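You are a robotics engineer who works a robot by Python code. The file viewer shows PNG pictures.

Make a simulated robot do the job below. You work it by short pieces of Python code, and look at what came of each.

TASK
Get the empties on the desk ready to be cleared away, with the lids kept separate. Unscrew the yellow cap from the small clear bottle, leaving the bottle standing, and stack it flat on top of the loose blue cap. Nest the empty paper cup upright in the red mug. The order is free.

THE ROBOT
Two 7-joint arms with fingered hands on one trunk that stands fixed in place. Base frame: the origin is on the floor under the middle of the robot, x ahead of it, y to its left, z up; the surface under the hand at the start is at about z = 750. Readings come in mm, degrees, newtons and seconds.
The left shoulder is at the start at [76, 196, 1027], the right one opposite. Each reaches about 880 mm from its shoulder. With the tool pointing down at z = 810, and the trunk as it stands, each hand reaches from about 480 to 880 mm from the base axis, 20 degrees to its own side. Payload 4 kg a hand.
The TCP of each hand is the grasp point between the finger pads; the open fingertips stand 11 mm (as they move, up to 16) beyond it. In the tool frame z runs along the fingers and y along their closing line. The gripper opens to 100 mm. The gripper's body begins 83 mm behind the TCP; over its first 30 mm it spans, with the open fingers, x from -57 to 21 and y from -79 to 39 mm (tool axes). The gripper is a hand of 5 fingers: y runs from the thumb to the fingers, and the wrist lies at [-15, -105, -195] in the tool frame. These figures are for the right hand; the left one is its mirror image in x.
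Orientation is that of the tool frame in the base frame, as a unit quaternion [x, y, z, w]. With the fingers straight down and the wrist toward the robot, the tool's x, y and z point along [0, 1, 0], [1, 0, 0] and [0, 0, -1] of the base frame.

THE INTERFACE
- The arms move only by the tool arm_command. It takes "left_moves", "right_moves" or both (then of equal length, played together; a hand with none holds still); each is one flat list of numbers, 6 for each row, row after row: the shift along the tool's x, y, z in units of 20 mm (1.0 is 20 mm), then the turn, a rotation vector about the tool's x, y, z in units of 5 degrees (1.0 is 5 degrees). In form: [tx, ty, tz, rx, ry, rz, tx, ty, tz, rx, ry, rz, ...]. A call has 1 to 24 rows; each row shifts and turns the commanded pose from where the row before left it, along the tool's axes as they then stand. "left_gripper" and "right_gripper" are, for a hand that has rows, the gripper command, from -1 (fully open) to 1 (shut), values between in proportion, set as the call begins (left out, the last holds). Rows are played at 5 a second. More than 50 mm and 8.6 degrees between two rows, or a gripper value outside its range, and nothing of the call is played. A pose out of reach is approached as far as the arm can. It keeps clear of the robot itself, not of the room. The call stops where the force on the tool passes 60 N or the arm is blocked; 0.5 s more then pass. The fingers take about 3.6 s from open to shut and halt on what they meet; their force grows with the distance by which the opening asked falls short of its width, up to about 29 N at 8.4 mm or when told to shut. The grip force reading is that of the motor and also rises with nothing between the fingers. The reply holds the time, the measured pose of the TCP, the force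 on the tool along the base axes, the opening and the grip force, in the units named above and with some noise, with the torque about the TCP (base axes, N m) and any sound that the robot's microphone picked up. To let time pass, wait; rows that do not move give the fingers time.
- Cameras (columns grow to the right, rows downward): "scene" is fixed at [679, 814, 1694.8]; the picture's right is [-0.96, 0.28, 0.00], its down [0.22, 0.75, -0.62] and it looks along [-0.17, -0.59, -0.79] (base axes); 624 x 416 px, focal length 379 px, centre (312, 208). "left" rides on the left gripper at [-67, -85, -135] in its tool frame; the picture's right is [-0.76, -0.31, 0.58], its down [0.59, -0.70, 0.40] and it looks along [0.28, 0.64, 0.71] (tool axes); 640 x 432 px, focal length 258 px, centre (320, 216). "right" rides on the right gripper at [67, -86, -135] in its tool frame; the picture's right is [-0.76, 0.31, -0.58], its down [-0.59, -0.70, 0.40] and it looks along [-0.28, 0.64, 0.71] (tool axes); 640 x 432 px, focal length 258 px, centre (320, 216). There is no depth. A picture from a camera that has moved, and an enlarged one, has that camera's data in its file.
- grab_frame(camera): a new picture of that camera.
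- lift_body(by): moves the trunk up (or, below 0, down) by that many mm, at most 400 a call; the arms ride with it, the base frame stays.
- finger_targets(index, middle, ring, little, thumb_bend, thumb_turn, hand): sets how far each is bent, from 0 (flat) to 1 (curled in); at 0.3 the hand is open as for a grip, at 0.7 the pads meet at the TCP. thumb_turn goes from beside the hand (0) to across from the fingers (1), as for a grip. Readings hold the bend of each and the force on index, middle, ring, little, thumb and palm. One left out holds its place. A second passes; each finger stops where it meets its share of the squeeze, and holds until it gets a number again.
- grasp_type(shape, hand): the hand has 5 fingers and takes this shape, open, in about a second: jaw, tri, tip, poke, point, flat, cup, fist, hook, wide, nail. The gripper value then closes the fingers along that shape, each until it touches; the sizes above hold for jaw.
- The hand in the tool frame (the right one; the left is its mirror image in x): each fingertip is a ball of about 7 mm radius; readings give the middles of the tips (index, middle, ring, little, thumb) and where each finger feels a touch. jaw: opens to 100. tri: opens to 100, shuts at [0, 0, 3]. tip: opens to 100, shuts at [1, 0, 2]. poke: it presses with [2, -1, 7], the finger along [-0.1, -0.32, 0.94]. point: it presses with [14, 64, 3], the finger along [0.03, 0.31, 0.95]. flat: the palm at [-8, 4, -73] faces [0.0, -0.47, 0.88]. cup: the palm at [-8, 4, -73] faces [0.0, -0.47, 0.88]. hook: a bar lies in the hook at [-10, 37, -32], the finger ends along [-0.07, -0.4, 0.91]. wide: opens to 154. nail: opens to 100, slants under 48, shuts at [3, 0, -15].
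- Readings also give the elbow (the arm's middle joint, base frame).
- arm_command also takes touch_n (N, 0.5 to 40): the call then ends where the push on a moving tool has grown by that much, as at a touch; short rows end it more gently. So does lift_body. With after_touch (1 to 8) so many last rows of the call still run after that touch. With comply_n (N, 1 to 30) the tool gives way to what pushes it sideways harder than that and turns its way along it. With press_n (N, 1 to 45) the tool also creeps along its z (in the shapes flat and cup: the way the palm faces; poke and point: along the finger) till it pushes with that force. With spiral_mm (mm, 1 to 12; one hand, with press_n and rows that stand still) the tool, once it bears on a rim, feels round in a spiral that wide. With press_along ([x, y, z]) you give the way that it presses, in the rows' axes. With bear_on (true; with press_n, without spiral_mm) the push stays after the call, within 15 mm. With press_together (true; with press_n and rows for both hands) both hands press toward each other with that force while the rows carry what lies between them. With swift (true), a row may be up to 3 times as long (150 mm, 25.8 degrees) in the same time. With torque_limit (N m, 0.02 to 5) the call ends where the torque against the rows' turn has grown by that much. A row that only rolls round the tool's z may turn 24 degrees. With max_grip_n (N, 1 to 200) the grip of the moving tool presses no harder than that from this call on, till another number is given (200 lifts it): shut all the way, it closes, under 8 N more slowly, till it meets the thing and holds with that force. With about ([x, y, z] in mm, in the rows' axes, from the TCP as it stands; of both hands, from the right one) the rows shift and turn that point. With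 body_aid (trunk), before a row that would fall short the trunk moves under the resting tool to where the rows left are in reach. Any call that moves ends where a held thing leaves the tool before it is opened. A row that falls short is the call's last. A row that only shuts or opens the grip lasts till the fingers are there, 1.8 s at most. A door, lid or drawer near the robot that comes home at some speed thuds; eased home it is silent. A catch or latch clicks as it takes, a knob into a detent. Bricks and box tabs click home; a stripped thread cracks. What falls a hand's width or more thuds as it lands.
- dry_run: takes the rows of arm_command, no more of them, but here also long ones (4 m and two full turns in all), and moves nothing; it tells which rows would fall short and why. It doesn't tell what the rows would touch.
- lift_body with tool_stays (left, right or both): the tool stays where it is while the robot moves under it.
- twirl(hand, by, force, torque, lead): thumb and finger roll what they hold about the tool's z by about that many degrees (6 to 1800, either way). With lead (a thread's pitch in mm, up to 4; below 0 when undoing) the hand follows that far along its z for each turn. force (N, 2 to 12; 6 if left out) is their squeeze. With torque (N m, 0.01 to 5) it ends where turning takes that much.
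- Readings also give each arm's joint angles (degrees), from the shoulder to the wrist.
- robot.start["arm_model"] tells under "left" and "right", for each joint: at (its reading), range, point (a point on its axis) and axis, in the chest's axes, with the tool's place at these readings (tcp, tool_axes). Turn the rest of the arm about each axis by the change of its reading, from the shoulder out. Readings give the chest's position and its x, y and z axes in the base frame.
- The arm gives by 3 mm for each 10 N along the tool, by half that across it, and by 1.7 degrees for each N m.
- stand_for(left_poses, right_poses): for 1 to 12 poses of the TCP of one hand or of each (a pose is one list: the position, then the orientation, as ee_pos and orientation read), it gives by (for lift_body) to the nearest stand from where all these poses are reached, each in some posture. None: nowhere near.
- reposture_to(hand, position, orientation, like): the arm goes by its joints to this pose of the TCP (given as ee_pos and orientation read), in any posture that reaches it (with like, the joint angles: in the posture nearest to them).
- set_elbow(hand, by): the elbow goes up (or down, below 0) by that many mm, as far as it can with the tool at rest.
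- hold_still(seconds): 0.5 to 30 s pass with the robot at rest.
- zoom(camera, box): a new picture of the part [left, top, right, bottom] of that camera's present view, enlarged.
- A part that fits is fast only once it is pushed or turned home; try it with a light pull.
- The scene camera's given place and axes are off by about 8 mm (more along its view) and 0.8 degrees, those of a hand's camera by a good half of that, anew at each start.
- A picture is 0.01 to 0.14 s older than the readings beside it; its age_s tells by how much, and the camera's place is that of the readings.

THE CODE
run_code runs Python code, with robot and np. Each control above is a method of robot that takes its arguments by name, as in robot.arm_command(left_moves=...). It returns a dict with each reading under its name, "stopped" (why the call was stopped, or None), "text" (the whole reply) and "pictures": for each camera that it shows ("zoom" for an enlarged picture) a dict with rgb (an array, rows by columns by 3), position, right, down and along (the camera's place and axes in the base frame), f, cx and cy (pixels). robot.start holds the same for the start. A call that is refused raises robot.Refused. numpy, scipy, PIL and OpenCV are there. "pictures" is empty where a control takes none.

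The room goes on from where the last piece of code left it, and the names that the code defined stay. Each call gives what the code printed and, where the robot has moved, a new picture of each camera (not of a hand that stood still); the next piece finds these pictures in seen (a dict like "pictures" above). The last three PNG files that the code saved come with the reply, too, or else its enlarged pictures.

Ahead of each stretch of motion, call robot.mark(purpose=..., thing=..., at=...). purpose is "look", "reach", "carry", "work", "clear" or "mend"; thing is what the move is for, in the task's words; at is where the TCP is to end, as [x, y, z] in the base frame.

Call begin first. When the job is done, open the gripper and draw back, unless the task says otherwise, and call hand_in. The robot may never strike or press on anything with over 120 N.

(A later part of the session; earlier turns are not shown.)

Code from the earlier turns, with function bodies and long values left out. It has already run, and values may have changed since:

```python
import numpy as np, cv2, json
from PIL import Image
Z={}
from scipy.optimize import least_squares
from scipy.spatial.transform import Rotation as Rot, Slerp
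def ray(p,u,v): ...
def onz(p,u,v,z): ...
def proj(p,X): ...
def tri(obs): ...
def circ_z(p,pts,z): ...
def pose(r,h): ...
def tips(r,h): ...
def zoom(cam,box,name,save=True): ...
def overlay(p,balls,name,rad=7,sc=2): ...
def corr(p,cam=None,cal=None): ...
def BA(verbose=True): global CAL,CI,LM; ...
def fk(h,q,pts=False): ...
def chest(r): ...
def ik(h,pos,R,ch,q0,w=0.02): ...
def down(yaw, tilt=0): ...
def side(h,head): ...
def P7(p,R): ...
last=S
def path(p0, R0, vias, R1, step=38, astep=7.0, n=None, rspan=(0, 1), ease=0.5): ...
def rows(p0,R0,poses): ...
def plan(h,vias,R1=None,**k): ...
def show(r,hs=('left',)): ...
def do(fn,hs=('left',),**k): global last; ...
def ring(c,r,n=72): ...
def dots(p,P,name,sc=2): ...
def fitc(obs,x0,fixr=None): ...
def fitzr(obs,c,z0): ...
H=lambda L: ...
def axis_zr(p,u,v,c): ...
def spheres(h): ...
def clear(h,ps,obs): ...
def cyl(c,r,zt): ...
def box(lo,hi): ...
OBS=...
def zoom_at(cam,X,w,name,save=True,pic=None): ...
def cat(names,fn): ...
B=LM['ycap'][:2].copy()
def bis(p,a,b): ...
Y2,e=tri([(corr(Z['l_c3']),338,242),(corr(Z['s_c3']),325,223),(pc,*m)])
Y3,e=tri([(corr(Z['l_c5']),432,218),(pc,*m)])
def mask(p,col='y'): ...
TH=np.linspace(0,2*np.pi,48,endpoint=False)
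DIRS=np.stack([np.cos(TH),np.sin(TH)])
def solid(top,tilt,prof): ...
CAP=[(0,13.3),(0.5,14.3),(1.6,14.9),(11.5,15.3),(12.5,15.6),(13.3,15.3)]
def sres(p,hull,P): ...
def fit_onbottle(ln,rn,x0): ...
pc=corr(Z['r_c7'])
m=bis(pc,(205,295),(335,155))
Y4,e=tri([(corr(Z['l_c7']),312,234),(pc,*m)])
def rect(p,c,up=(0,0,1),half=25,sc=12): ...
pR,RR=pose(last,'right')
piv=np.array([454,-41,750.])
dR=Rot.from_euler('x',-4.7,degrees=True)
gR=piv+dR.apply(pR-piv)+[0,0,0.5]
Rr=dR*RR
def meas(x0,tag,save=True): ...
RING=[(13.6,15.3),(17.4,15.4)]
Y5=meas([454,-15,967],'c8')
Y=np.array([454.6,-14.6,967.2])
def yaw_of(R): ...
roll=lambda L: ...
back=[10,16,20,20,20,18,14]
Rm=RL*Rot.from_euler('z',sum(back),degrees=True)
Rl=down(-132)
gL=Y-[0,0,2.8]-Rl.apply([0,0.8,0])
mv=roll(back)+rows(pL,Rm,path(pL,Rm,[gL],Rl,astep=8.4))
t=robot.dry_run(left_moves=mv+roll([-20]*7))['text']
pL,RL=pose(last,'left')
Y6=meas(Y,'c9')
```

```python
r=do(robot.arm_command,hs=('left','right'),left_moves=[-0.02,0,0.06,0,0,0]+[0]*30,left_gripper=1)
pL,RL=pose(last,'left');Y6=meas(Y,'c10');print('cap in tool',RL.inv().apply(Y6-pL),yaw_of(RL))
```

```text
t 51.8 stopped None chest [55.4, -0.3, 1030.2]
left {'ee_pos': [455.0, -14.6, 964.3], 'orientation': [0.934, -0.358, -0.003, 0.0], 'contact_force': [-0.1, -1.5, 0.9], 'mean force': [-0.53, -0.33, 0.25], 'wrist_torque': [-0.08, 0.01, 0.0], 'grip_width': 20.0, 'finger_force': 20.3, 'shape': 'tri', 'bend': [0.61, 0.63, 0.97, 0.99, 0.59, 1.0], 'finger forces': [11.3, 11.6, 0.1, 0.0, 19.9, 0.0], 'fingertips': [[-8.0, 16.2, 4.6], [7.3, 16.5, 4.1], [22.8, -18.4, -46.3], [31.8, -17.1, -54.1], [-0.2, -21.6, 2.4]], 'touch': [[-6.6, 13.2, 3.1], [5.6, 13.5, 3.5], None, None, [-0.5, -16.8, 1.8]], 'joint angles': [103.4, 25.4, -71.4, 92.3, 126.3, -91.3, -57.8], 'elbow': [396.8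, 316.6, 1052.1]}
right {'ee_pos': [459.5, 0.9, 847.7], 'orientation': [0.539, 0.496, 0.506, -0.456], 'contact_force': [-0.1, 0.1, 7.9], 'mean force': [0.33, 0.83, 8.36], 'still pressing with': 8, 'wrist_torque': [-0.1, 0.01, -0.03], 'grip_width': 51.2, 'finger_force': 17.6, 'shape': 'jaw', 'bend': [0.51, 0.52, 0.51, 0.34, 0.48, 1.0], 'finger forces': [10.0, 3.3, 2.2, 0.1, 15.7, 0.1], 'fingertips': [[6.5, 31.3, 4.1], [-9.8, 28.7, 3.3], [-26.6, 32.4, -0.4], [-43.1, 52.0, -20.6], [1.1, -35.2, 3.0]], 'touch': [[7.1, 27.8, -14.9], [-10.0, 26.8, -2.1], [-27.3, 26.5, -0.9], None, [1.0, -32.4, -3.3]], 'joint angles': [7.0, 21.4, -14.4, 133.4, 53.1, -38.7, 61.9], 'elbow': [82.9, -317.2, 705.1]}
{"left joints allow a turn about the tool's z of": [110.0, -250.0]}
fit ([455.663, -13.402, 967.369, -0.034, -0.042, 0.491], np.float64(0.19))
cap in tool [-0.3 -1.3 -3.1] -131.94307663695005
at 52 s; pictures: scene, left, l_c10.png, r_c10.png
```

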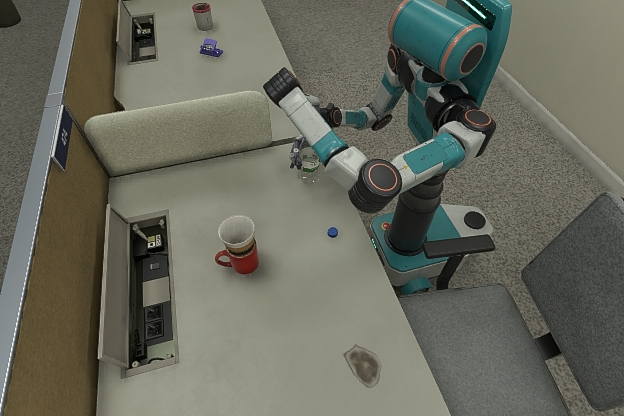

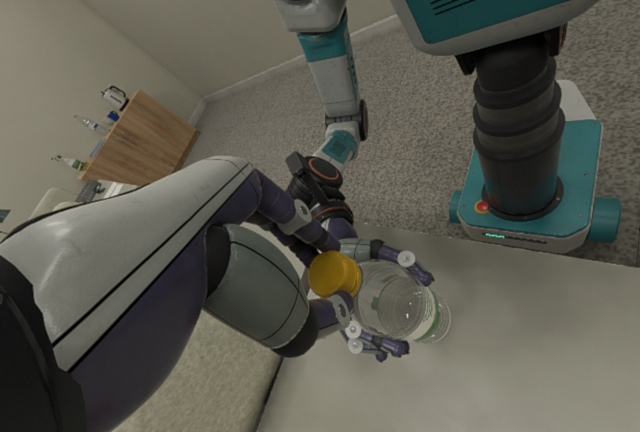

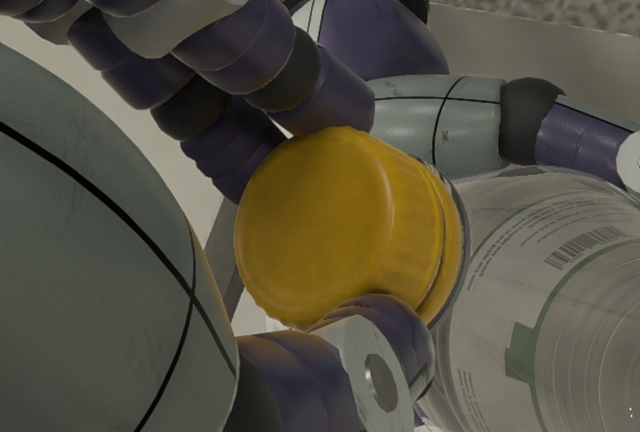

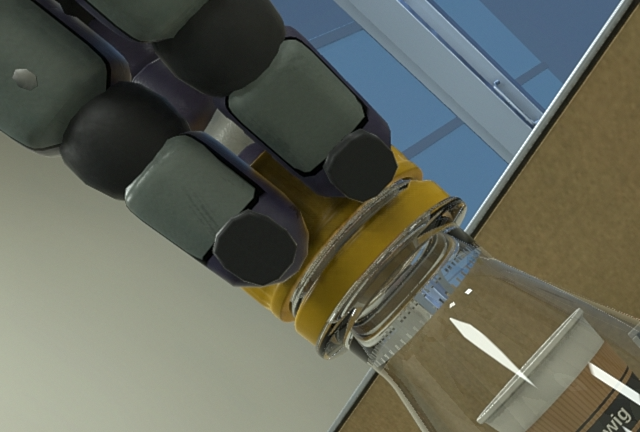

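```python
robot.mark(purpose="work",thing="yellow cap",at=[455,-14,965])
r=do(robot.arm_command,hs=('left','right'),left_moves=roll([-3,-4,-5,-5,-5,-5,-5]),about=[0,-1.2,0],torque_limit=0.9)
pL,RL=pose(last,'left');Y6=meas(Y,'c11');print('cap in tool',RL.inv().apply(Y6-pL),yaw_of(RL))
```

```text
t 53.7 stopped None chest [55.4, -0.0, 1030.3]
left {'ee_pos': [457.7, -13.7, 964.5], 'orientation': [0.996, -0.088, -0.002, 0.001], 'contact_force': [-0.3, -2.2, -0.3], 'wrist_torque': [-0.08, 0.0, -0.12], 'grip_width': 13.4, 'finger_force': 29.0, 'shape': 'tri', 'bend': [0.64, 0.64, 1.0, 1.0, 0.58, 1.0], 'finger forces': [25.5, 19.7, 0.0, 0.1, 31.8, 0.0], 'fingertips': [[-8.3, 14.7, 3.7], [5.8, 15.2, 2.8], [23.0, -19.2, -54.7], [32.1, -16.9, -63.3], [6.6, -22.0, 3.1]], 'touch': [[-8.0, 10.0, 2.8], [3.2, 12.0, 3.5], None, None, [5.3, -18.0, 1.7]], 'joint angles': [106.3, 34.5, -74.6, 105.2, 116.7, -73.4, -27.3], 'elbow': [371.4, 365.6, 1064.7]}
right {'ee_pos': [458.9, 0.8, 847.3], 'orientation': [0.537, 0.499, 0.503, -0.457], 'contact_force': [0.2, 3.6, 7.9], 'still pressing with': 8, 'wrist_torque': [-0.1, 0.0, 0.14], 'grip_width': 50.8, 'finger_force': 17.5, 'shape': 'jaw', 'bend': [0.5, 0.52, 0.51, 0.34, 0.48, 1.0], 'finger forces': [10.3, 3.0, 1.9, 0.1, 15.4, 0.0], 'fingertips': [[6.0, 32.1, 4.7], [-9.8, 28.7, 3.3], [-27.1, 30.8, -0.4], [-43.1, 52.0, -20.6], [-0.9, -33.8, 3.9]], 'touch': [[7.1, 28.3, -16.7], [-9.1, 27.0, -2.9], [-27.4, 26.7, -1.8], None, [-1.0, -29.2, 0.4]], 'joint angles': [7.3, 21.6, -14.6, 133.2, 53.6, -38.8, 61.7], 'elbow': [86.1, -316.8, 705.9]}
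{"left joints allow a turn about the tool's z of": [140.0, -210.0]}
fit ([458.698, -10.384, 968.535, -0.018, 0.072, 0.156], np.float64(0.5))
cap in tool [ 0.4 -3.4 -4. ] -100.09807710326832
at 54 s; pictures: scene, left, l_c11.png, r_c11.png
```

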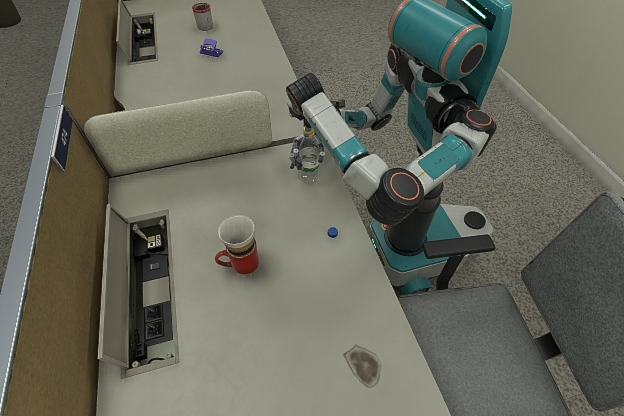

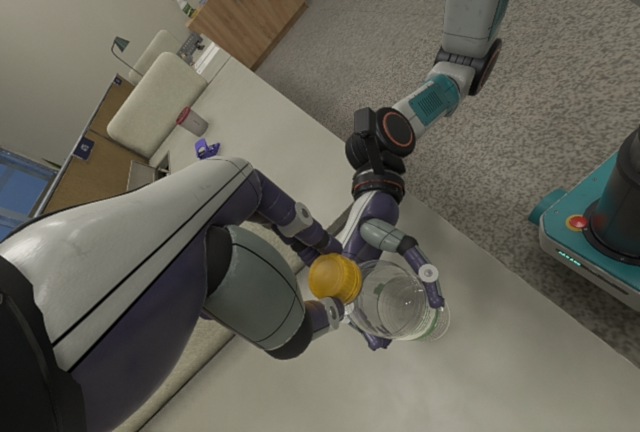

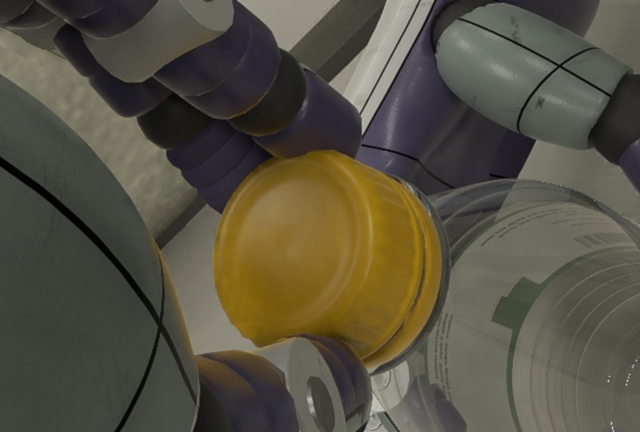

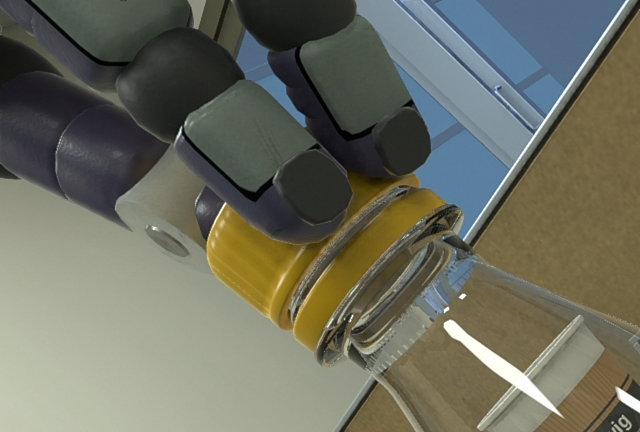

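```python
r=do(robot.arm_command,hs=('left','right'),left_moves=roll([-4,-4,-4,-3]),about=[0,-3,0],torque_limit=0.8)
pL,RL=pose(last,'left');Y6=meas(Y,'c12');print('cap in tool',RL.inv().apply(Y6-pL),yaw_of(RL));zoom_at('scene',[*B,870],130,'s_c12');
```

```text
t 55.0 stopped None chest [55.3, -0.2, 1030.3]
left {'ee_pos': [458.3, -14.2, 964.7], 'orientation': [0.999, 0.046, -0.001, 0.002], 'contact_force': [3.2, -0.4, 0.3], 'wrist_torque': [-0.07, -0.02, 0.06], 'grip_width': 12.2, 'finger_force': 29.5, 'shape': 'tri', 'bend': [0.6, 0.69, 1.0, 1.0, 0.59, 0.96], 'finger forces': [20.9, 9.8, 0.0, 0.0, 28.7, 0.0], 'fingertips': [[-12.9, 16.6, 4.2], [8.7, 10.2, 2.3], [23.0, -19.2, -54.7], [32.1, -16.9, -63.3], [-8.6, -21.3, 3.7]], 'touch': [[-10.4, 13.0, 2.7], [5.7, 7.3, 1.8], None, None, [-7.7, -17.0, 2.0]], 'joint angles': [108.7, 37.5, -76.8, 111.3, 108.5, -67.5, -9.0], 'elbow': [361.9, 380.7, 1076.0]}
right {'ee_pos': [458.9, -0.8, 848.1], 'orientation': [0.538, 0.497, 0.505, -0.456], 'contact_force': [-4.8, 1.4, 7.4], 'still pressing with': 8, 'wrist_torque': [-0.04, -0.08, -0.09], 'grip_width': 49.9, 'finger_force': 18.3, 'shape': 'jaw', 'bend': [0.52, 0.54, 0.52, 0.34, 0.48, 1.0], 'finger forces': [8.9, 2.3, 2.6, 0.0, 17.5, 0.0], 'fingertips': [[6.3, 29.8, 4.1], [-11.5, 28.2, 3.1], [-27.5, 30.2, -0.2], [-43.1, 52.0, -20.6], [-0.7, -34.9, 3.1]], 'touch': [[6.5, 27.1, -15.3], [-11.6, 25.9, -4.0], [-27.0, 25.6, -3.1], None, [-1.1, -32.0, -3.1]], 'joint angles': [6.8, 21.5, -14.5, 133.4, 53.2, -38.5, 61.7], 'elbow': [79.9, -315.6, 704.3]}
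{"left joints allow a turn about the tool's z of": [160.0, -200.0]}
fit ([452.209, -12.789, 968.112, -0.062, -0.036, 0.955], np.float64(0.18))
cap in tool [-5.9 -2.  -3.4] -84.72699221593298
at 55 s; pictures: scene, left, l_c12.png, r_c12.png, s_c12.png
```

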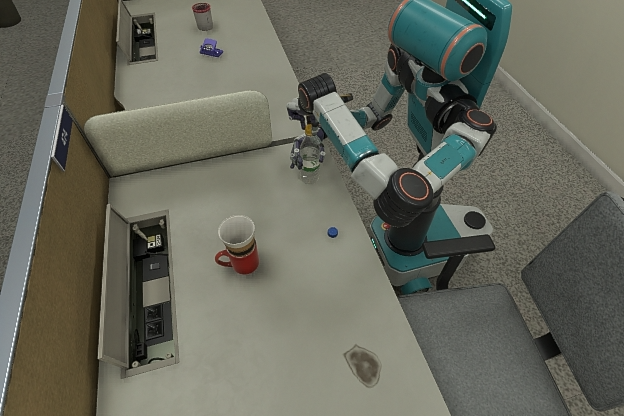

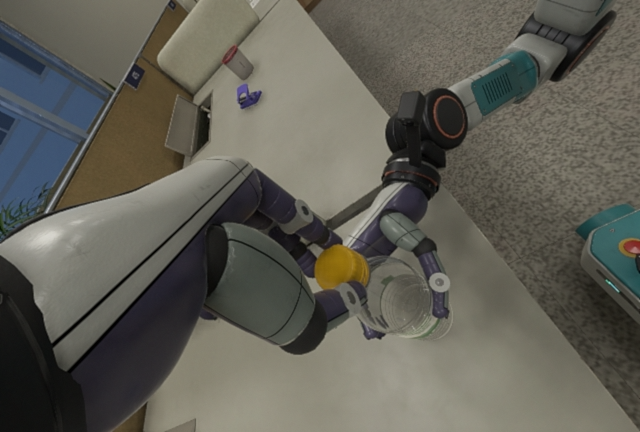

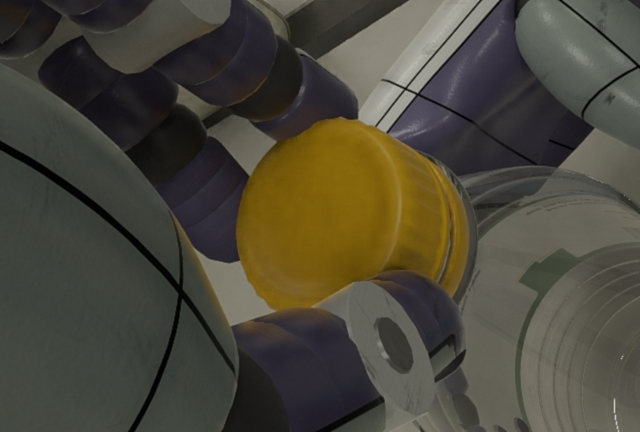

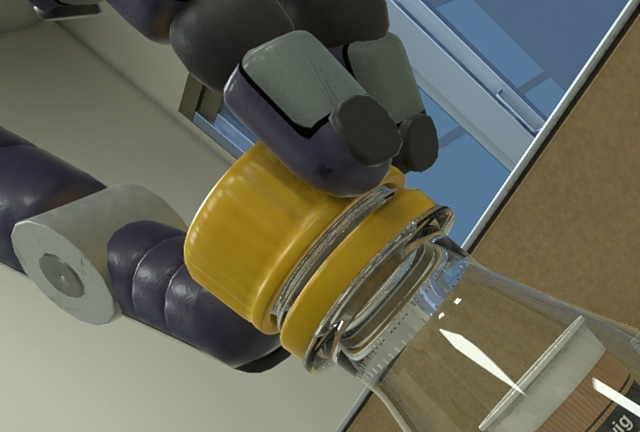

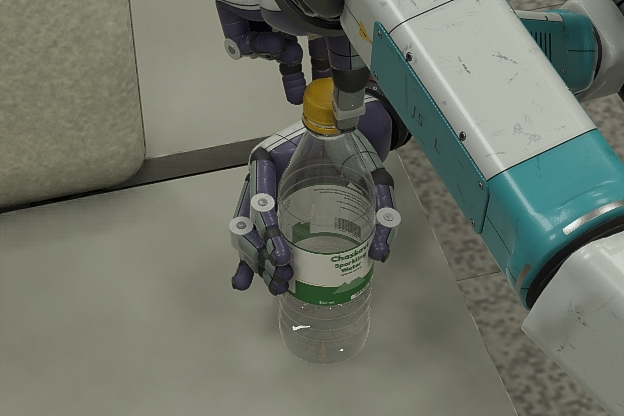

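```python
def screw(dyaws,c,off=(0,-1.5),lead=3.0,blend=3):
    p0,R0=pose(last,'left');y0=yaw_of(R0);ps=[];a=0
    e0=p0[:2]-(np.array(c[:2])-R0.apply([*off,0])[:2])
    for i,d in enumerate(dyaws):
        a+=d;R=down(y0+a);xy=np.array(c[:2])-R.apply([*off,0])[:2]+e0*max(0,1-(i+1)/blend)
        ps.append((np.r_[xy,p0[2]+lead*a/360],R))
    return rows(p0,R0,ps)
C=np.array([454.8,-14.2])
r=do(robot.arm_command,hs=('left','right'),left_moves=screw([2,5,8,8,8,8],C),max_grip_n=8,torque_limit=0.5)
pL,RL=pose(last,'left');Y6=meas(Y,'c13');print('cap in tool',RL.inv().apply(Y6-pL),yaw_of(RL))
Image.fromarray(np.hstack([rect(Z['r_c8'],Y5-[0,0,12]),rect(Z['r_c13'],np.r_[Y6[:2],Y5[2]-12])])).save('o1.png')
```

```text
t 56.6 stopped None chest [56.4, -0.1, 1028.8]
left {'ee_pos': [455.0, -15.8, 965.1], 'orientation': [0.928, 0.374, 0.004, 0.0], 'contact_force': [3.2, -0.4, 0.2], 'wrist_torque': [-0.06, -0.01, 0.0], 'grip_width': 21.7, 'finger_force': 8.6, 'shape': 'tri', 'bend': [0.6, 0.63, 1.0, 1.0, 0.58, 1.0], 'finger forces': [9.1, 4.4, 0.0, 0.0, 8.6, 0.0], 'fingertips': [[-9.3, 16.8, 3.5], [9.3, 16.0, 2.8], [23.0, -19.2, -54.7], [32.1, -16.9, -63.3], [0.2, -21.9, 2.4]], 'touch': [[-7.8, 13.1, 3.8], [6.0, 11.8, 2.9], None, None, [0.3, -17.1, 1.6]], 'joint angles': [120.0, 38.0, -85.6, 123.7, 85.8, -67.5, 45.2], 'elbow': [348.6, 381.9, 1120.8]}
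right {'ee_pos': [459.8, -0.2, 847.7], 'orientation': [0.537, 0.497, 0.507, -0.456], 'contact_force': [-3.8, 0.3, 7.2], 'still pressing with': 8, 'wrist_torque': [-0.06, -0.11, -0.02], 'grip_width': 48.7, 'finger_force': 18.7, 'shape': 'jaw', 'bend': [0.52, 0.53, 0.52, 0.34, 0.49, 1.0], 'finger forces': [9.6, 1.8, 2.5, 0.0, 17.1, 0.1], 'fingertips': [[6.3, 29.8, 4.1], [-10.9, 27.7, 4.7], [-27.5, 30.2, -0.2], [-43.1, 52.0, -20.6], [-0.6, -34.5, 3.3]], 'touch': [[6.7, 27.1, -14.9], [-10.6, 25.9, -3.5], [-27.4, 25.7, -3.5], None, [0.0, -31.5, -3.6]], 'joint angles': [6.9, 21.5, -14.4, 133.5, 53.2, -38.6, 61.8], 'elbow': [82.0, -312.7, 700.5]}
{"left joints allow a turn about the tool's z of": [200.0, -160.0]}
fit ([451.716, -15.239, 966.75, -0.018, 0.045, 0.132], np.float64(0.17))
cap in tool [-2.  -2.7 -1.7] -46.10006579174516
at 57 s; pictures: scene, left, l_c13.png, r_c13.png, o1.png
```

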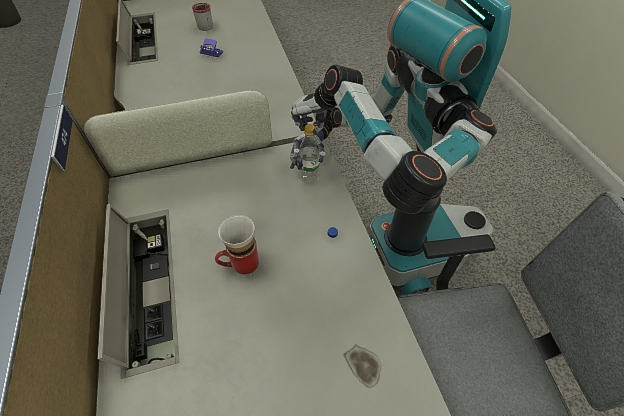

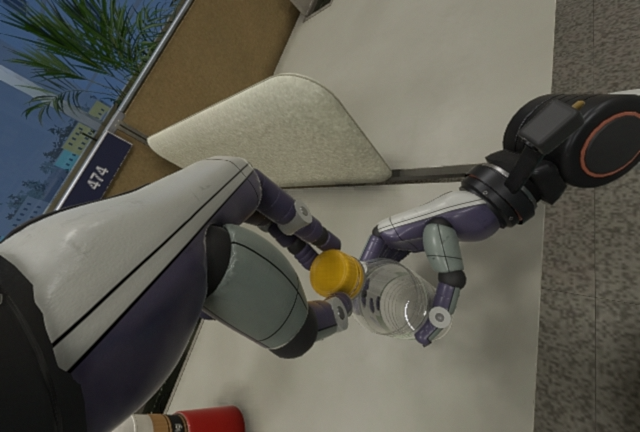

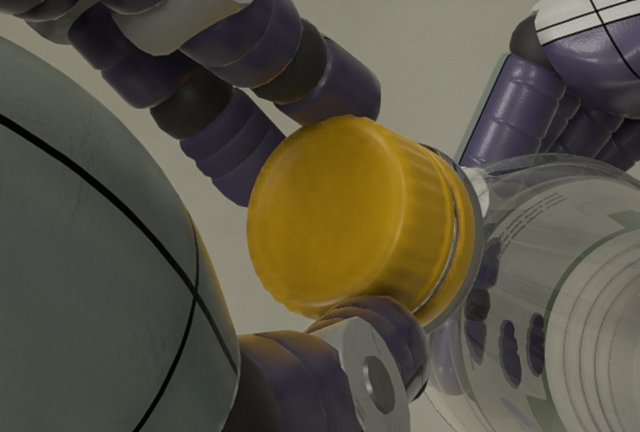

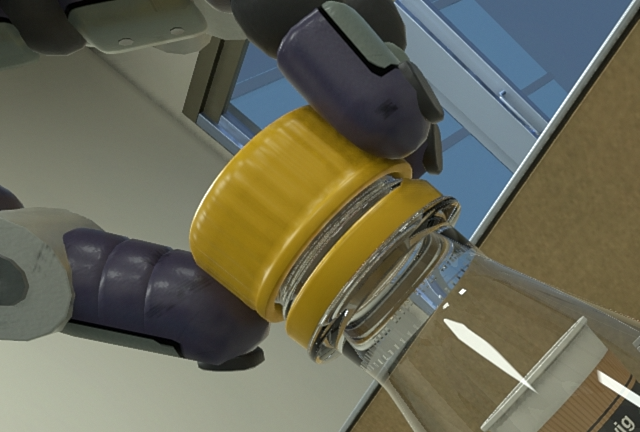

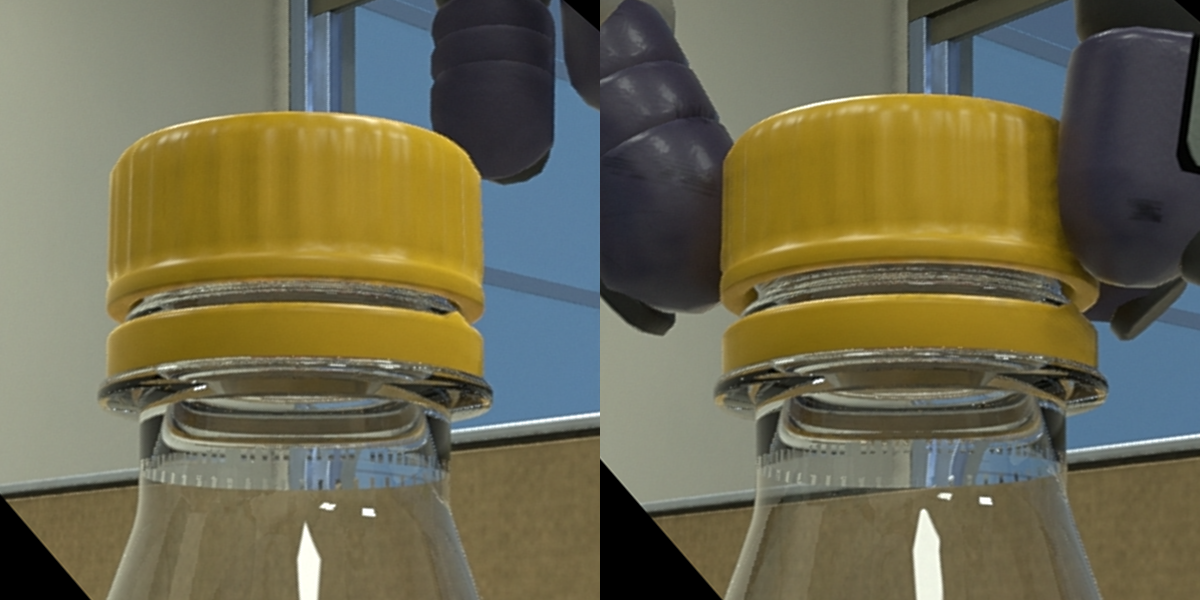

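```python
C=np.array([455.6,-14.2]);OFF=(-0.6,-2.2)
r=do(robot.arm_command,hs=('left','right'),left_moves=screw([6]+[8.3]*8+[4],C,OFF,lead=3.3),torque_limit=0.5)
assert r['stopped'] is None
pL,RL=pose(last,'left');print(yaw_of(RL))
back=[10,18,22,22,22,22,20,14]
Rm=RL*Rot.from_euler('z',sum(back),degrees=True);Rl=down(yaw_of(Rm)-10)
gL=np.r_[C,965.3]-Rl.apply([0,-1.5,0])
robot.mark(purpose="work",thing="yellow cap",at=[float(round(a)) for a in gL])
r=do(robot.arm_command,hs=('left','right'),left_moves=[0]*6+roll(back)+rows(pL,Rm,path(pL,Rm,[gL],Rl,n=2)),left_gripper=0.1)
pL,RL=pose(last,'left');Y6=meas(Y,'c14');print('cap in tool',RL.inv().apply(Y6-pL),yaw_of(RL))
```

```text
t 59.0 stopped None chest [55.4, -0.2, 1030.3]
left {'ee_pos': [456.3, -13.2, 965.9], 'orientation': [0.497, 0.868, 0.0, -0.002], 'contact_force': [-0.1, 0.2, -3.6], 'wrist_torque': [0.01, 0.02, -0.04], 'grip_width': 20.6, 'finger_force': 8.1, 'shape': 'tri', 'bend': [0.61, 0.63, 1.0, 1.0, 0.58, 1.0], 'finger forces': [8.0, 1.4, 0.0, 0.1, 8.4, 0.1], 'fingertips': [[-9.5, 16.1, 4.2], [8.8, 14.7, 3.9], [23.0, -19.2, -54.7], [32.1, -16.9, -63.3], [-0.2, -22.8, 3.2]], 'touch': [[-7.9, 11.4, 3.2], [5.2, 10.8, 5.2], None, None, [-1.6, -17.3, 2.8]], 'joint angles': [135.7, 15.7, -99.1, 116.2, 91.3, -99.0, 125.5], 'elbow': [354.5, 260.4, 1217.8]}
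right {'ee_pos': [460.2, -0.7, 847.3], 'orientation': [0.537, 0.497, 0.507, -0.455], 'contact_force': [0.6, 0.3, 7.3], 'still pressing with': 8, 'wrist_torque': [0.02, -0.11, 0.04], 'grip_width': 49.2, 'finger_force': 18.3, 'shape': 'jaw', 'bend': [0.51, 0.53, 0.52, 0.34, 0.49, 1.0], 'finger forces': [11.0, 2.4, 2.8, 0.1, 15.6, 0.0], 'fingertips': [[6.4, 31.1, 4.1], [-10.9, 27.7, 4.7], [-27.5, 30.2, -0.2], [-43.1, 52.0, -20.6], [0.3, -34.4, 3.3]], 'touch': [[6.5, 28.0, -16.5], [-10.7, 25.9, -3.1], [-26.6, 26.6, -3.4], None, [0.3, -31.0, -2.8]], 'joint angles': [6.8, 21.7, -14.4, 133.1, 53.6, -38.2, 61.4], 'elbow': [83.6, -315.1, 703.6]}
{"left joints allow a turn about the tool's z of": [270.0, -80.0]}
30.41096315749933
t 63.5 stopped None chest [56.1, 1.3, 1028.4]
left {'ee_pos': [457.8, -14.3, 964.3], 'orientation': [0.94, -0.34, -0.002, 0.001], 'contact_force': [0.1, 0.1, 0.7], 'wrist_torque': [-0.01, 0.01, 0.03], 'grip_width': 45.6, 'finger_force': 0.0, 'shape': 'tri', 'bend': [0.52, 0.52, 0.94, 0.96, 0.52, 1.0], 'finger forces': [0.0, 0.0, 0.0, 0.0, 0.0, 0.0], 'fingertips': [[-8.3, 28.3, 3.7], [9.5, 30.5, 4.7], [23.4, -16.5, -41.2], [33.1, -15.8, -48.5], [-0.1, -30.4, 3.2]], 'joint angles': [104.9, 26.4, -73.0, 92.8, 127.1, -89.2, -56.6], 'elbow': [393.9, 325.6, 1054.8]}
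right {'ee_pos': [460.1, -0.7, 847.2], 'orientation': [0.539, 0.496, 0.506, -0.456], 'contact_force': [-0.9, 0.3, 8.1], 'still pressing with': 8, 'wrist_torque': [-0.02, -0.01, 0.03], 'grip_width': 49.6, 'finger_force': 18.0, 'shape': 'jaw', 'bend': [0.51, 0.53, 0.52, 0.34, 0.49, 1.0], 'finger forces': [9.9, 2.5, 2.8, 0.1, 15.8, 0.1], 'fingertips': [[6.4, 31.1, 4.1], [-10.1, 27.8, 4.1], [-27.5, 30.2, -0.2], [-43.1, 52.0, -20.6], [0.3, -34.4, 3.3]], 'touch': [[6.9, 27.6, -16.6], [-9.0, 26.6, -5.1], [-26.4, 26.4, -3.6], None, [1.0, -31.3, -2.4]], 'joint angles': [6.9, 21.5, -14.3, 133.5, 53.2, -38.7, 61.9], 'elbow': [82.7, -318.2, 701.4]}
{"left joints allow a turn about the tool's z of": [110.0, -240.0]}
fit ([456.314, -16.363, 968.451, -0.086, -0.039, 2.097], np.float64(0.6))
cap in tool [ 0.2  2.5 -4.1] -129.7700438866546
at 64 s; pictures: scene, left, l_c14.png, r_c14.png
```

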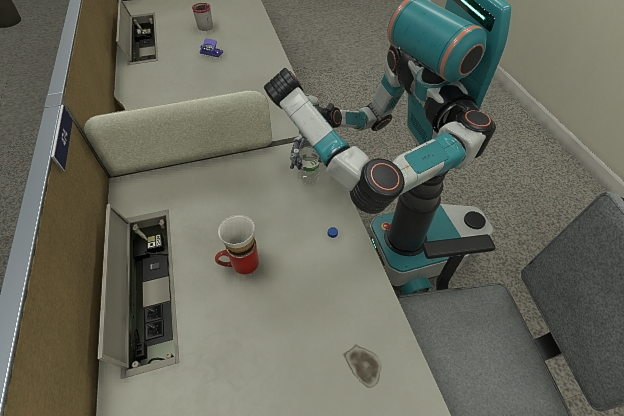

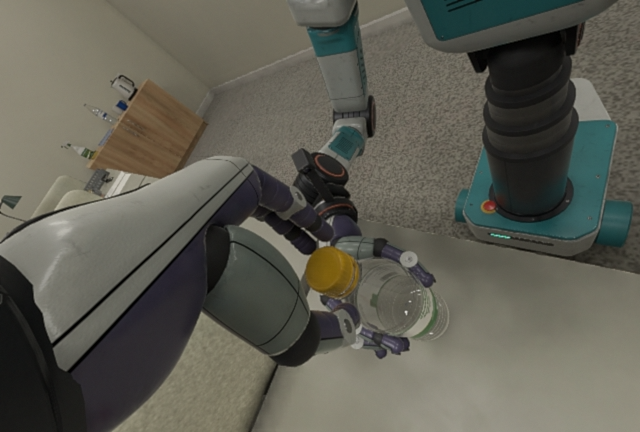

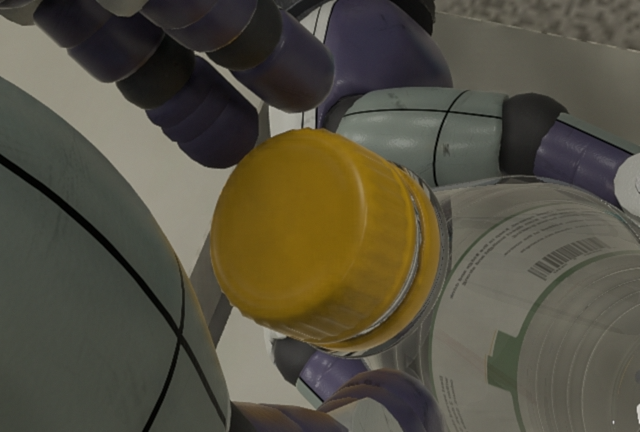

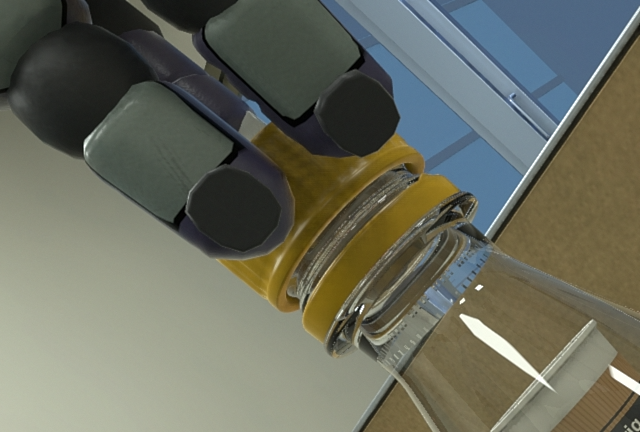

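```python
C=np.array([455.8,-15.0])
r=do(robot.arm_command,left_moves=[0.02,0.16,-0.04,0,0,0]+[0]*24,left_gripper=1,max_grip_n=9)
assert last['left_finger forces'][4]>2
r=do(robot.arm_command,hs=('left','right'),left_moves=screw([4]+[8.4]*18+[5],C,OFF,lead=3.3),torque_limit=0.5)
pL,RL=pose(last,'left');Y6=meas(Y+[0,0,2],'c15');print('cap in tool',RL.inv().apply(Y6-pL),yaw_of(RL))
Image.fromarray(np.hstack([rect(Z['r_c8'],Y5-[0,0,12]),rect(Z['r_c15'],np.r_[Y6[:2],Y5[2]-12])])).save('o1.png')
```

```text
t 65.0 stopped None chest [56.2, 1.3, 1028.4]
left {'ee_pos': [453.5, -17.7, 966.0], 'orientation': [0.94, -0.34, -0.003, 0.001], 'contact_force': [0.5, 0.2, 0.1], 'mean force': [-0.05, -0.3, 0.12], 'wrist_torque': [0.01, 0.01, 0.02], 'grip_width': 26.8, 'finger_force': 8.9, 'shape': 'tri', 'bend': [0.63, 0.62, 0.95, 0.98, 0.58, 1.0], 'finger forces': [3.1, 3.6, 0.1, 0.0, 6.6, 0.1], 'fingertips': [[-9.4, 17.3, 3.0], [8.3, 17.9, 3.3], [23.2, -17.3, -43.6], [33.1, -17.0, -52.0], [-0.6, -21.6, 3.2]], 'touch': [[-5.4, 13.8, 2.8], [6.8, 12.4, 2.9], None, None, [-1.2, -16.4, 1.9]], 'joint angles': [104.9, 26.2, -73.0, 93.2, 127.1, -88.9, -56.2], 'elbow': [396.2, 323.7, 1055.3]}
{"left joints allow a turn about the tool's z of": [110.0, -240.0]}
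t 69.5 stopped None chest [56.0, 0.3, 1029.2]
left {'ee_pos': [458.5, -12.8, 967.2], 'orientation': [0.494, 0.869, -0.001, 0.001], 'contact_force': [-1.1, -0.8, -0.2], 'wrist_torque': [0.0, 0.03, -0.04], 'grip_width': 23.9, 'finger_force': 9.1, 'shape': 'tri', 'bend': [0.62, 0.62, 1.0, 1.0, 0.58, 1.0], 'finger forces': [3.6, 3.3, 0.1, 0.0, 8.6, 0.0], 'fingertips': [[-9.2, 16.7, 3.6], [7.9, 17.4, 3.5], [22.5, -20.6, -54.4], [32.3, -17.0, -62.6], [-0.9, -22.0, 3.0]], 'touch': [[-6.0, 12.6, 2.4], [5.4, 12.1, 3.9], None, None, [-0.8, -16.3, 1.4]], 'joint angles': [136.3, 15.6, -99.4, 116.0, 91.4, -98.8, 125.8], 'elbow': [355.4, 260.7, 1222.7]}
right {'ee_pos': [460.2, -0.1, 845.2], 'orientation': [0.539, 0.496, 0.505, -0.456], 'contact_force': [1.4, 2.4, 7.5], 'still pressing with': 8, 'wrist_torque': [-0.04, 0.08, 0.06], 'grip_width': 49.7, 'finger_force': 17.6, 'shape': 'jaw', 'bend': [0.51, 0.53, 0.52, 0.34, 0.49, 1.0], 'finger forces': [11.2, 3.1, 2.4, 0.0, 15.2, 0.1], 'fingertips': [[7.2, 30.5, 4.0], [-10.8, 27.7, 4.5], [-26.0, 30.5, -0.1], [-43.1, 52.0, -20.6], [1.5, -32.9, 3.4]], 'touch': [[7.8, 28.3, -16.5], [-10.4, 26.7, -4.8], [-26.2, 26.5, -3.5], None, [1.4, -29.3, -2.8]], 'joint angles': [6.9, 21.5, -14.4, 133.3, 53.3, -38.7, 61.9], 'elbow': [84.6, -316.8, 703.2]}
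{"left joints allow a turn about the tool's z of": [270.0, -80.0]}
fit ([454.513, -15.979, 971.258, -0.09, -0.116, 3.425], np.float64(0.49))
cap in tool [-0.7 -5.1 -4.1] 30.7661217408747
at 69 s; pictures: scene, left, l_c15.png, r_c15.png, o1.png
```

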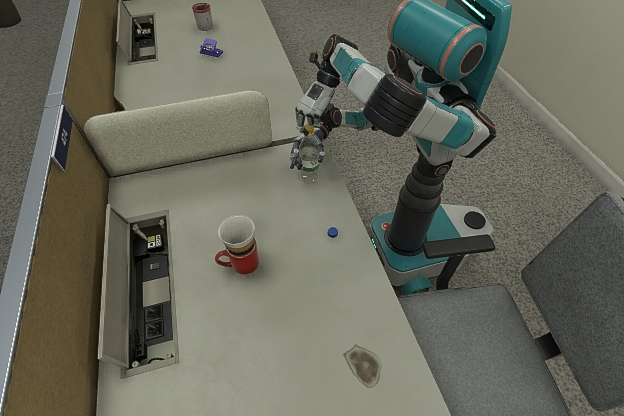

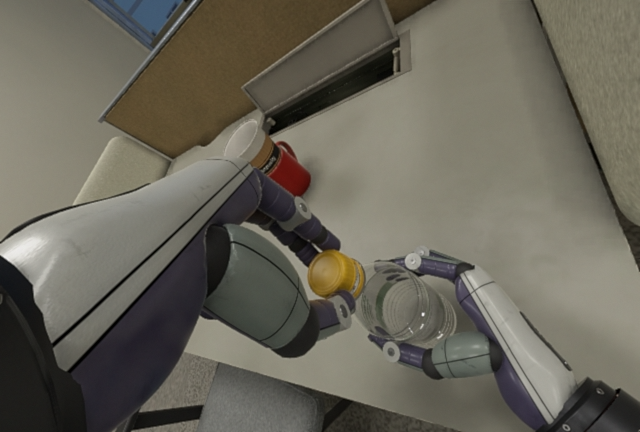

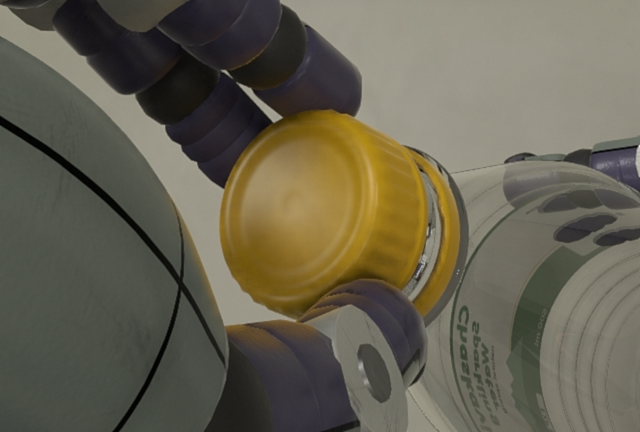

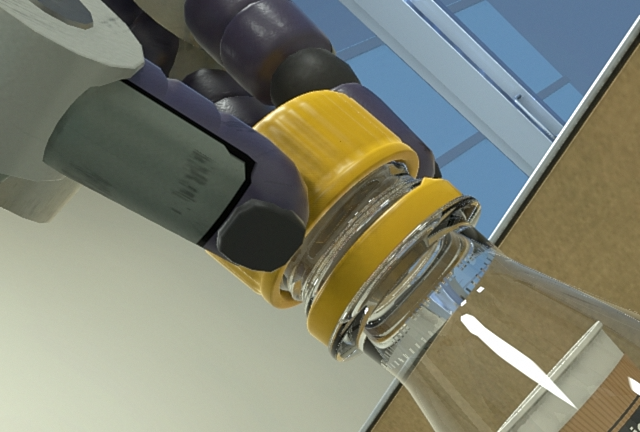

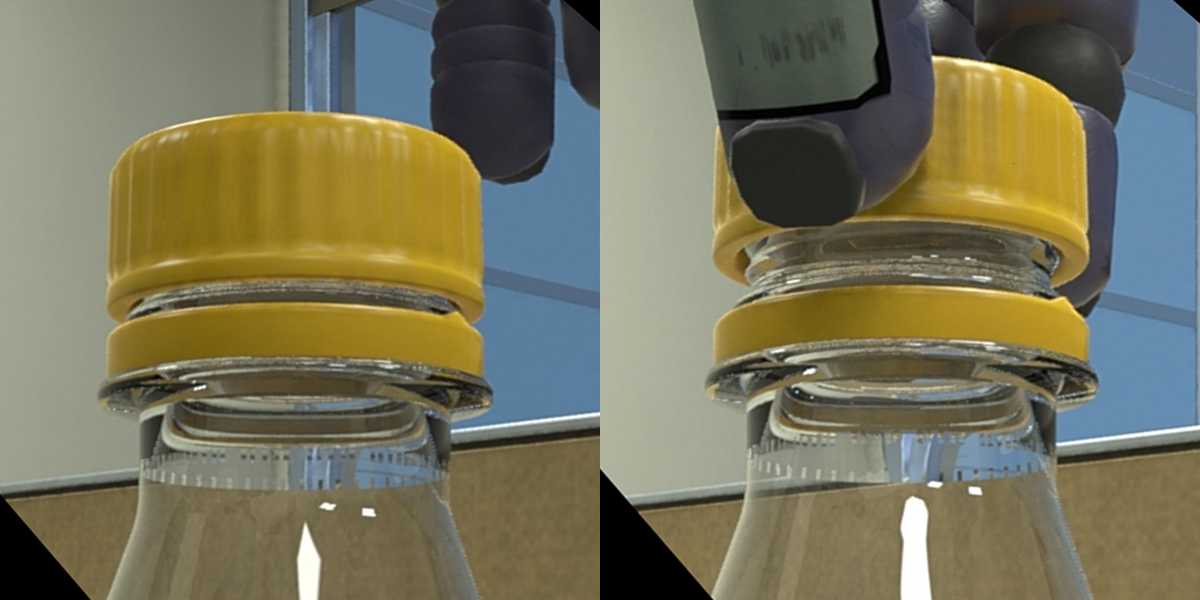

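```python
robot.mark(purpose="work",thing="yellow cap",at=[458,-13,973])
r=do(robot.arm_command,hs=('left','right'),left_moves=[0,0,-0.05,0,0,0]*6,touch_n=3)
pL,RL=pose(last,'left');Y6=meas(Y+[0,0,3],'c16',False)
Image.fromarray(np.hstack([rect(Z['r_c15'],np.r_[Y6[:2],Y5[2]-8]),rect(Z['r_c16'],np.r_[Y6[:2],Y5[2]-8])])).save('o1.png')
```

```text
t 71.1 stopped None chest [55.7, -0.1, 1029.3]
left {'ee_pos': [458.6, -13.4, 973.7], 'orientation': [0.495, 0.869, 0.0, 0.002], 'contact_force': [0.2, 0.8, -0.8], 'wrist_torque': [-0.04, -0.03, 0.0], 'grip_width': 23.5, 'finger_force': 8.7, 'shape': 'tri', 'bend': [0.61, 0.61, 1.0, 1.0, 0.58, 1.0], 'finger forces': [4.0, 3.7, 0.0, 0.0, 7.7, 0.0], 'fingertips': [[-9.2, 16.7, 3.6], [8.3, 17.9, 4.0], [22.5, -20.6, -54.4], [32.3, -17.0, -62.6], [0.2, -22.0, 2.6]], 'touch': [[-5.9, 13.6, 3.3], [6.9, 13.5, 4.3], None, None, [-0.7, -16.3, 2.7]], 'joint angles': [136.6, 15.7, -98.8, 115.5, 91.8, -99.2, 125.0], 'elbow': [352.2, 259.8, 1220.0]}
right {'ee_pos': [459.3, -1.8, 846.5], 'orientation': [0.539, 0.496, 0.505, -0.456], 'contact_force': [-0.3, 0.2, 7.8], 'still pressing with': 8, 'wrist_torque': [-0.02, 0.03, 0.02], 'grip_width': 49.6, 'finger_force': 18.3, 'shape': 'jaw', 'bend': [0.51, 0.53, 0.52, 0.34, 0.49, 1.0], 'finger forces': [9.6, 3.0, 2.4, 0.0, 15.6, 0.1], 'fingertips': [[7.2, 30.5, 4.0], [-10.8, 27.7, 4.5], [-26.0, 30.5, -0.1], [-43.1, 52.0, -20.6], [0.9, -34.0, 2.6]], 'touch': [[7.7, 28.0, -16.0], [-11.5, 27.0, -5.2], [-25.9, 26.7, -4.8], None, [0.3, -31.0, -2.9]], 'joint angles': [6.8, 21.6, -14.3, 133.3, 53.4, -38.6, 61.8], 'elbow': [81.4, -315.1, 702.3]}
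{"left joints allow a turn about the tool's z of": [270.0, -80.0]}
fit ([453.794, -16.758, 976.083, -0.355, -0.497, 9.717], np.float64(0.57))
at 71 s; pictures: scene, left, o1.png
```

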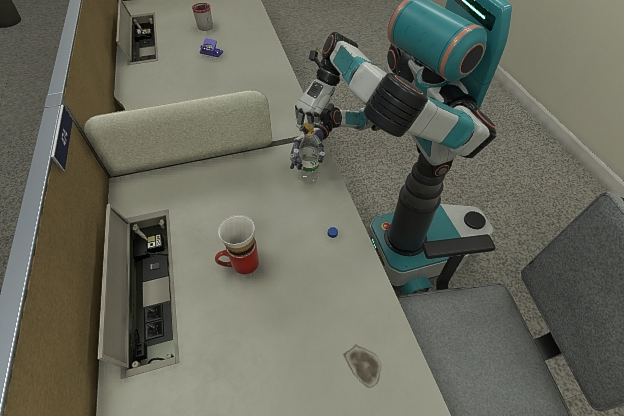

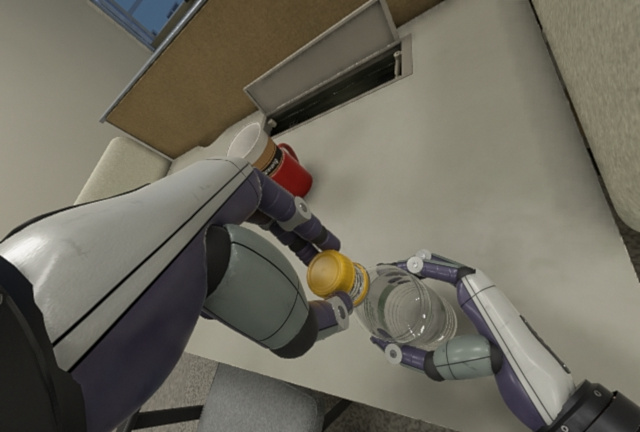

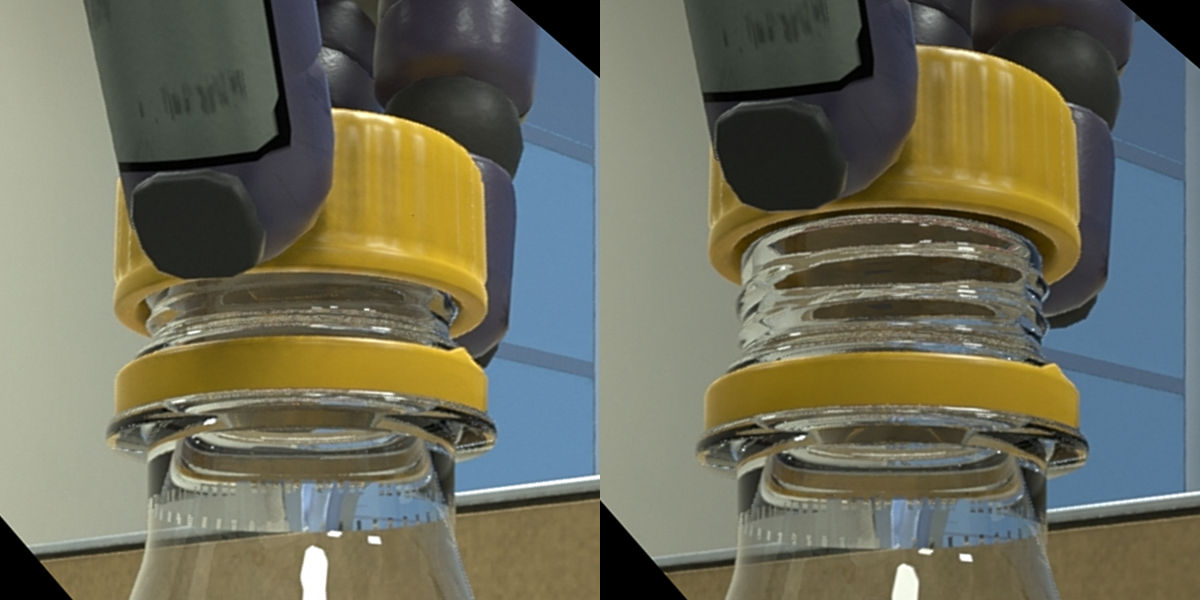

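```python
BL=np.array([449.8,222.0,764.])
Rl=down(-35);hov=BL+[0,0,26]-Rl.apply([-0.5,-1.8,0])
pL,RL=pose(last,'left')
up=[(pL+[0,0,5],RL),(pL+[0,0,14],RL)]
ps_=up+path(up[-1][0],RL,[pL+[0,0,40],[hov[0],hov[1],1000],hov],Rl,step=34,rspan=(0.02,0.8))
OBS['bottle']=cyl(C,33,900);OBS['neck']=cyl(C,17,967)
print(clear('left',ps_[2:],OBS));print([p for p,_ in ps_])
mv=rows(pL,RL,ps_);t=robot.dry_run(left_moves=mv+[0,0,1,0,0,0])['text'];print(len(ps_),t[:200]);assert t.startswith('every')
robot.mark(purpose="carry",thing="yellow cap onto the blue cap",at=[float(round(hov[0])),float(round(hov[1])),774])
r=do(robot.arm_command,hs=('left','right'),left_moves=mv)
zoom_at('left',BL+[0,0,15],150,'l_p1');zoom_at('right',BL+[0,0,10],90,'r_p1');zoom_at('scene',BL+[0,0,15],60,'s_p1');
```

```text
{'bottle': (88, 0, 4), 'neck': (36, 0, 4), 'cup': (143, 14, 3), 'div': (188, 0, 15), 'desk': (27, 14, 1)}
[array([458.6, -13.4, 978.7]), array([458.6, -13.4, 987.7]), array([458.4,  -7. , 998.1]), array([ 457.9,   11.2, 1004.6]), array([ 457.1,   37.1, 1007.7]), array([ 456.1,   68.4, 1008.2]), array([ 455.2,   99.8, 1007.1]), array([ 454.3,  130.7, 1002.2]), array([453.4, 158.8, 988.4]), array([452.8, 181. , 966.4]), array([452.3, 196.9, 939.4]), array([452. , 207.6, 909.9]), array([451.8, 214.6, 879.3]), array([451.6, 218.8, 848.2]), array([451.6, 220.6, 822.2]), array([451.6, 221.3, 802.8]), array([451.6, 221.4, 790. ])]
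17 every row is in reach
left fingertips at the last pose, as now bent (base frame): [[460.0, 205.0, 766.0], [471.0, 219.0, 766.0], [448.0, 252.0, 825.0], [456.0, 258.0, 833.0], [433.0, 235.0, 767.0]]
t 74.9 stopped None chest [57.3, -0.1, 1029.6]
left {'ee_pos': [451.6, 221.7, 790.0], 'orientation': [0.887, 0.463, -0.001, 0.001], 'contact_force': [-0.2, -0.1, 1.0], 'wrist_torque': [0.0, -0.02, 0.0], 'grip_width': 22.9, 'finger_force': 8.6, 'shape': 'tri', 'bend': [0.62, 0.61, 1.0, 1.0, 0.59, 1.0], 'finger forces': [4.5, 3.3, 0.0, 0.0, 8.0, 0.0], 'fingertips': [[-9.2, 16.7, 3.6], [8.3, 17.9, 4.0], [22.5, -20.6, -54.4], [32.3, -17.0, -62.6], [0.2, -22.0, 2.6]], 'touch': [[-5.2, 13.2, 3.3], [7.7, 12.5, 3.8], None, None, [0.0, -17.5, 3.1]], 'joint angles': [112.3, 80.0, -110.6, 133.7, 69.8, -47.4, 25.7], 'elbow': [162.3, 528.5, 1031.0]}
right {'ee_pos': [459.5, -1.8, 846.4], 'orientation': [0.54, 0.495, 0.506, -0.456], 'contact_force': [-0.1, 0.4, 6.8], 'still pressing with': 8, 'wrist_torque': [-0.03, 0.09, 0.03], 'grip_width': 49.7, 'finger_force': 18.5, 'shape': 'jaw', 'bend': [0.51, 0.53, 0.52, 0.34, 0.49, 1.0], 'finger forces': [10.8, 2.7, 2.4, 0.0, 15.7, 0.0], 'fingertips': [[7.2, 30.5, 4.0], [-9.6, 28.2, 2.8], [-27.6, 30.5, 1.1], [-43.1, 52.0, -20.6], [0.9, -34.0, 2.6]], 'touch': [[8.3, 27.9, -15.8], [-10.7, 26.5, -4.4], [-26.7, 25.7, -3.8], None, [0.6, -30.0, -2.2]], 'joint angles': [6.9, 21.5, -14.3, 133.4, 53.3, -38.7, 61.9], 'elbow': [84.0, -315.0, 702.6]}
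{"left joints allow a turn about the tool's z of": [200.0, -130.0]}
at 75 s; pictures: scene, left, l_p1.png, r_p1.png, s_p1.png
```

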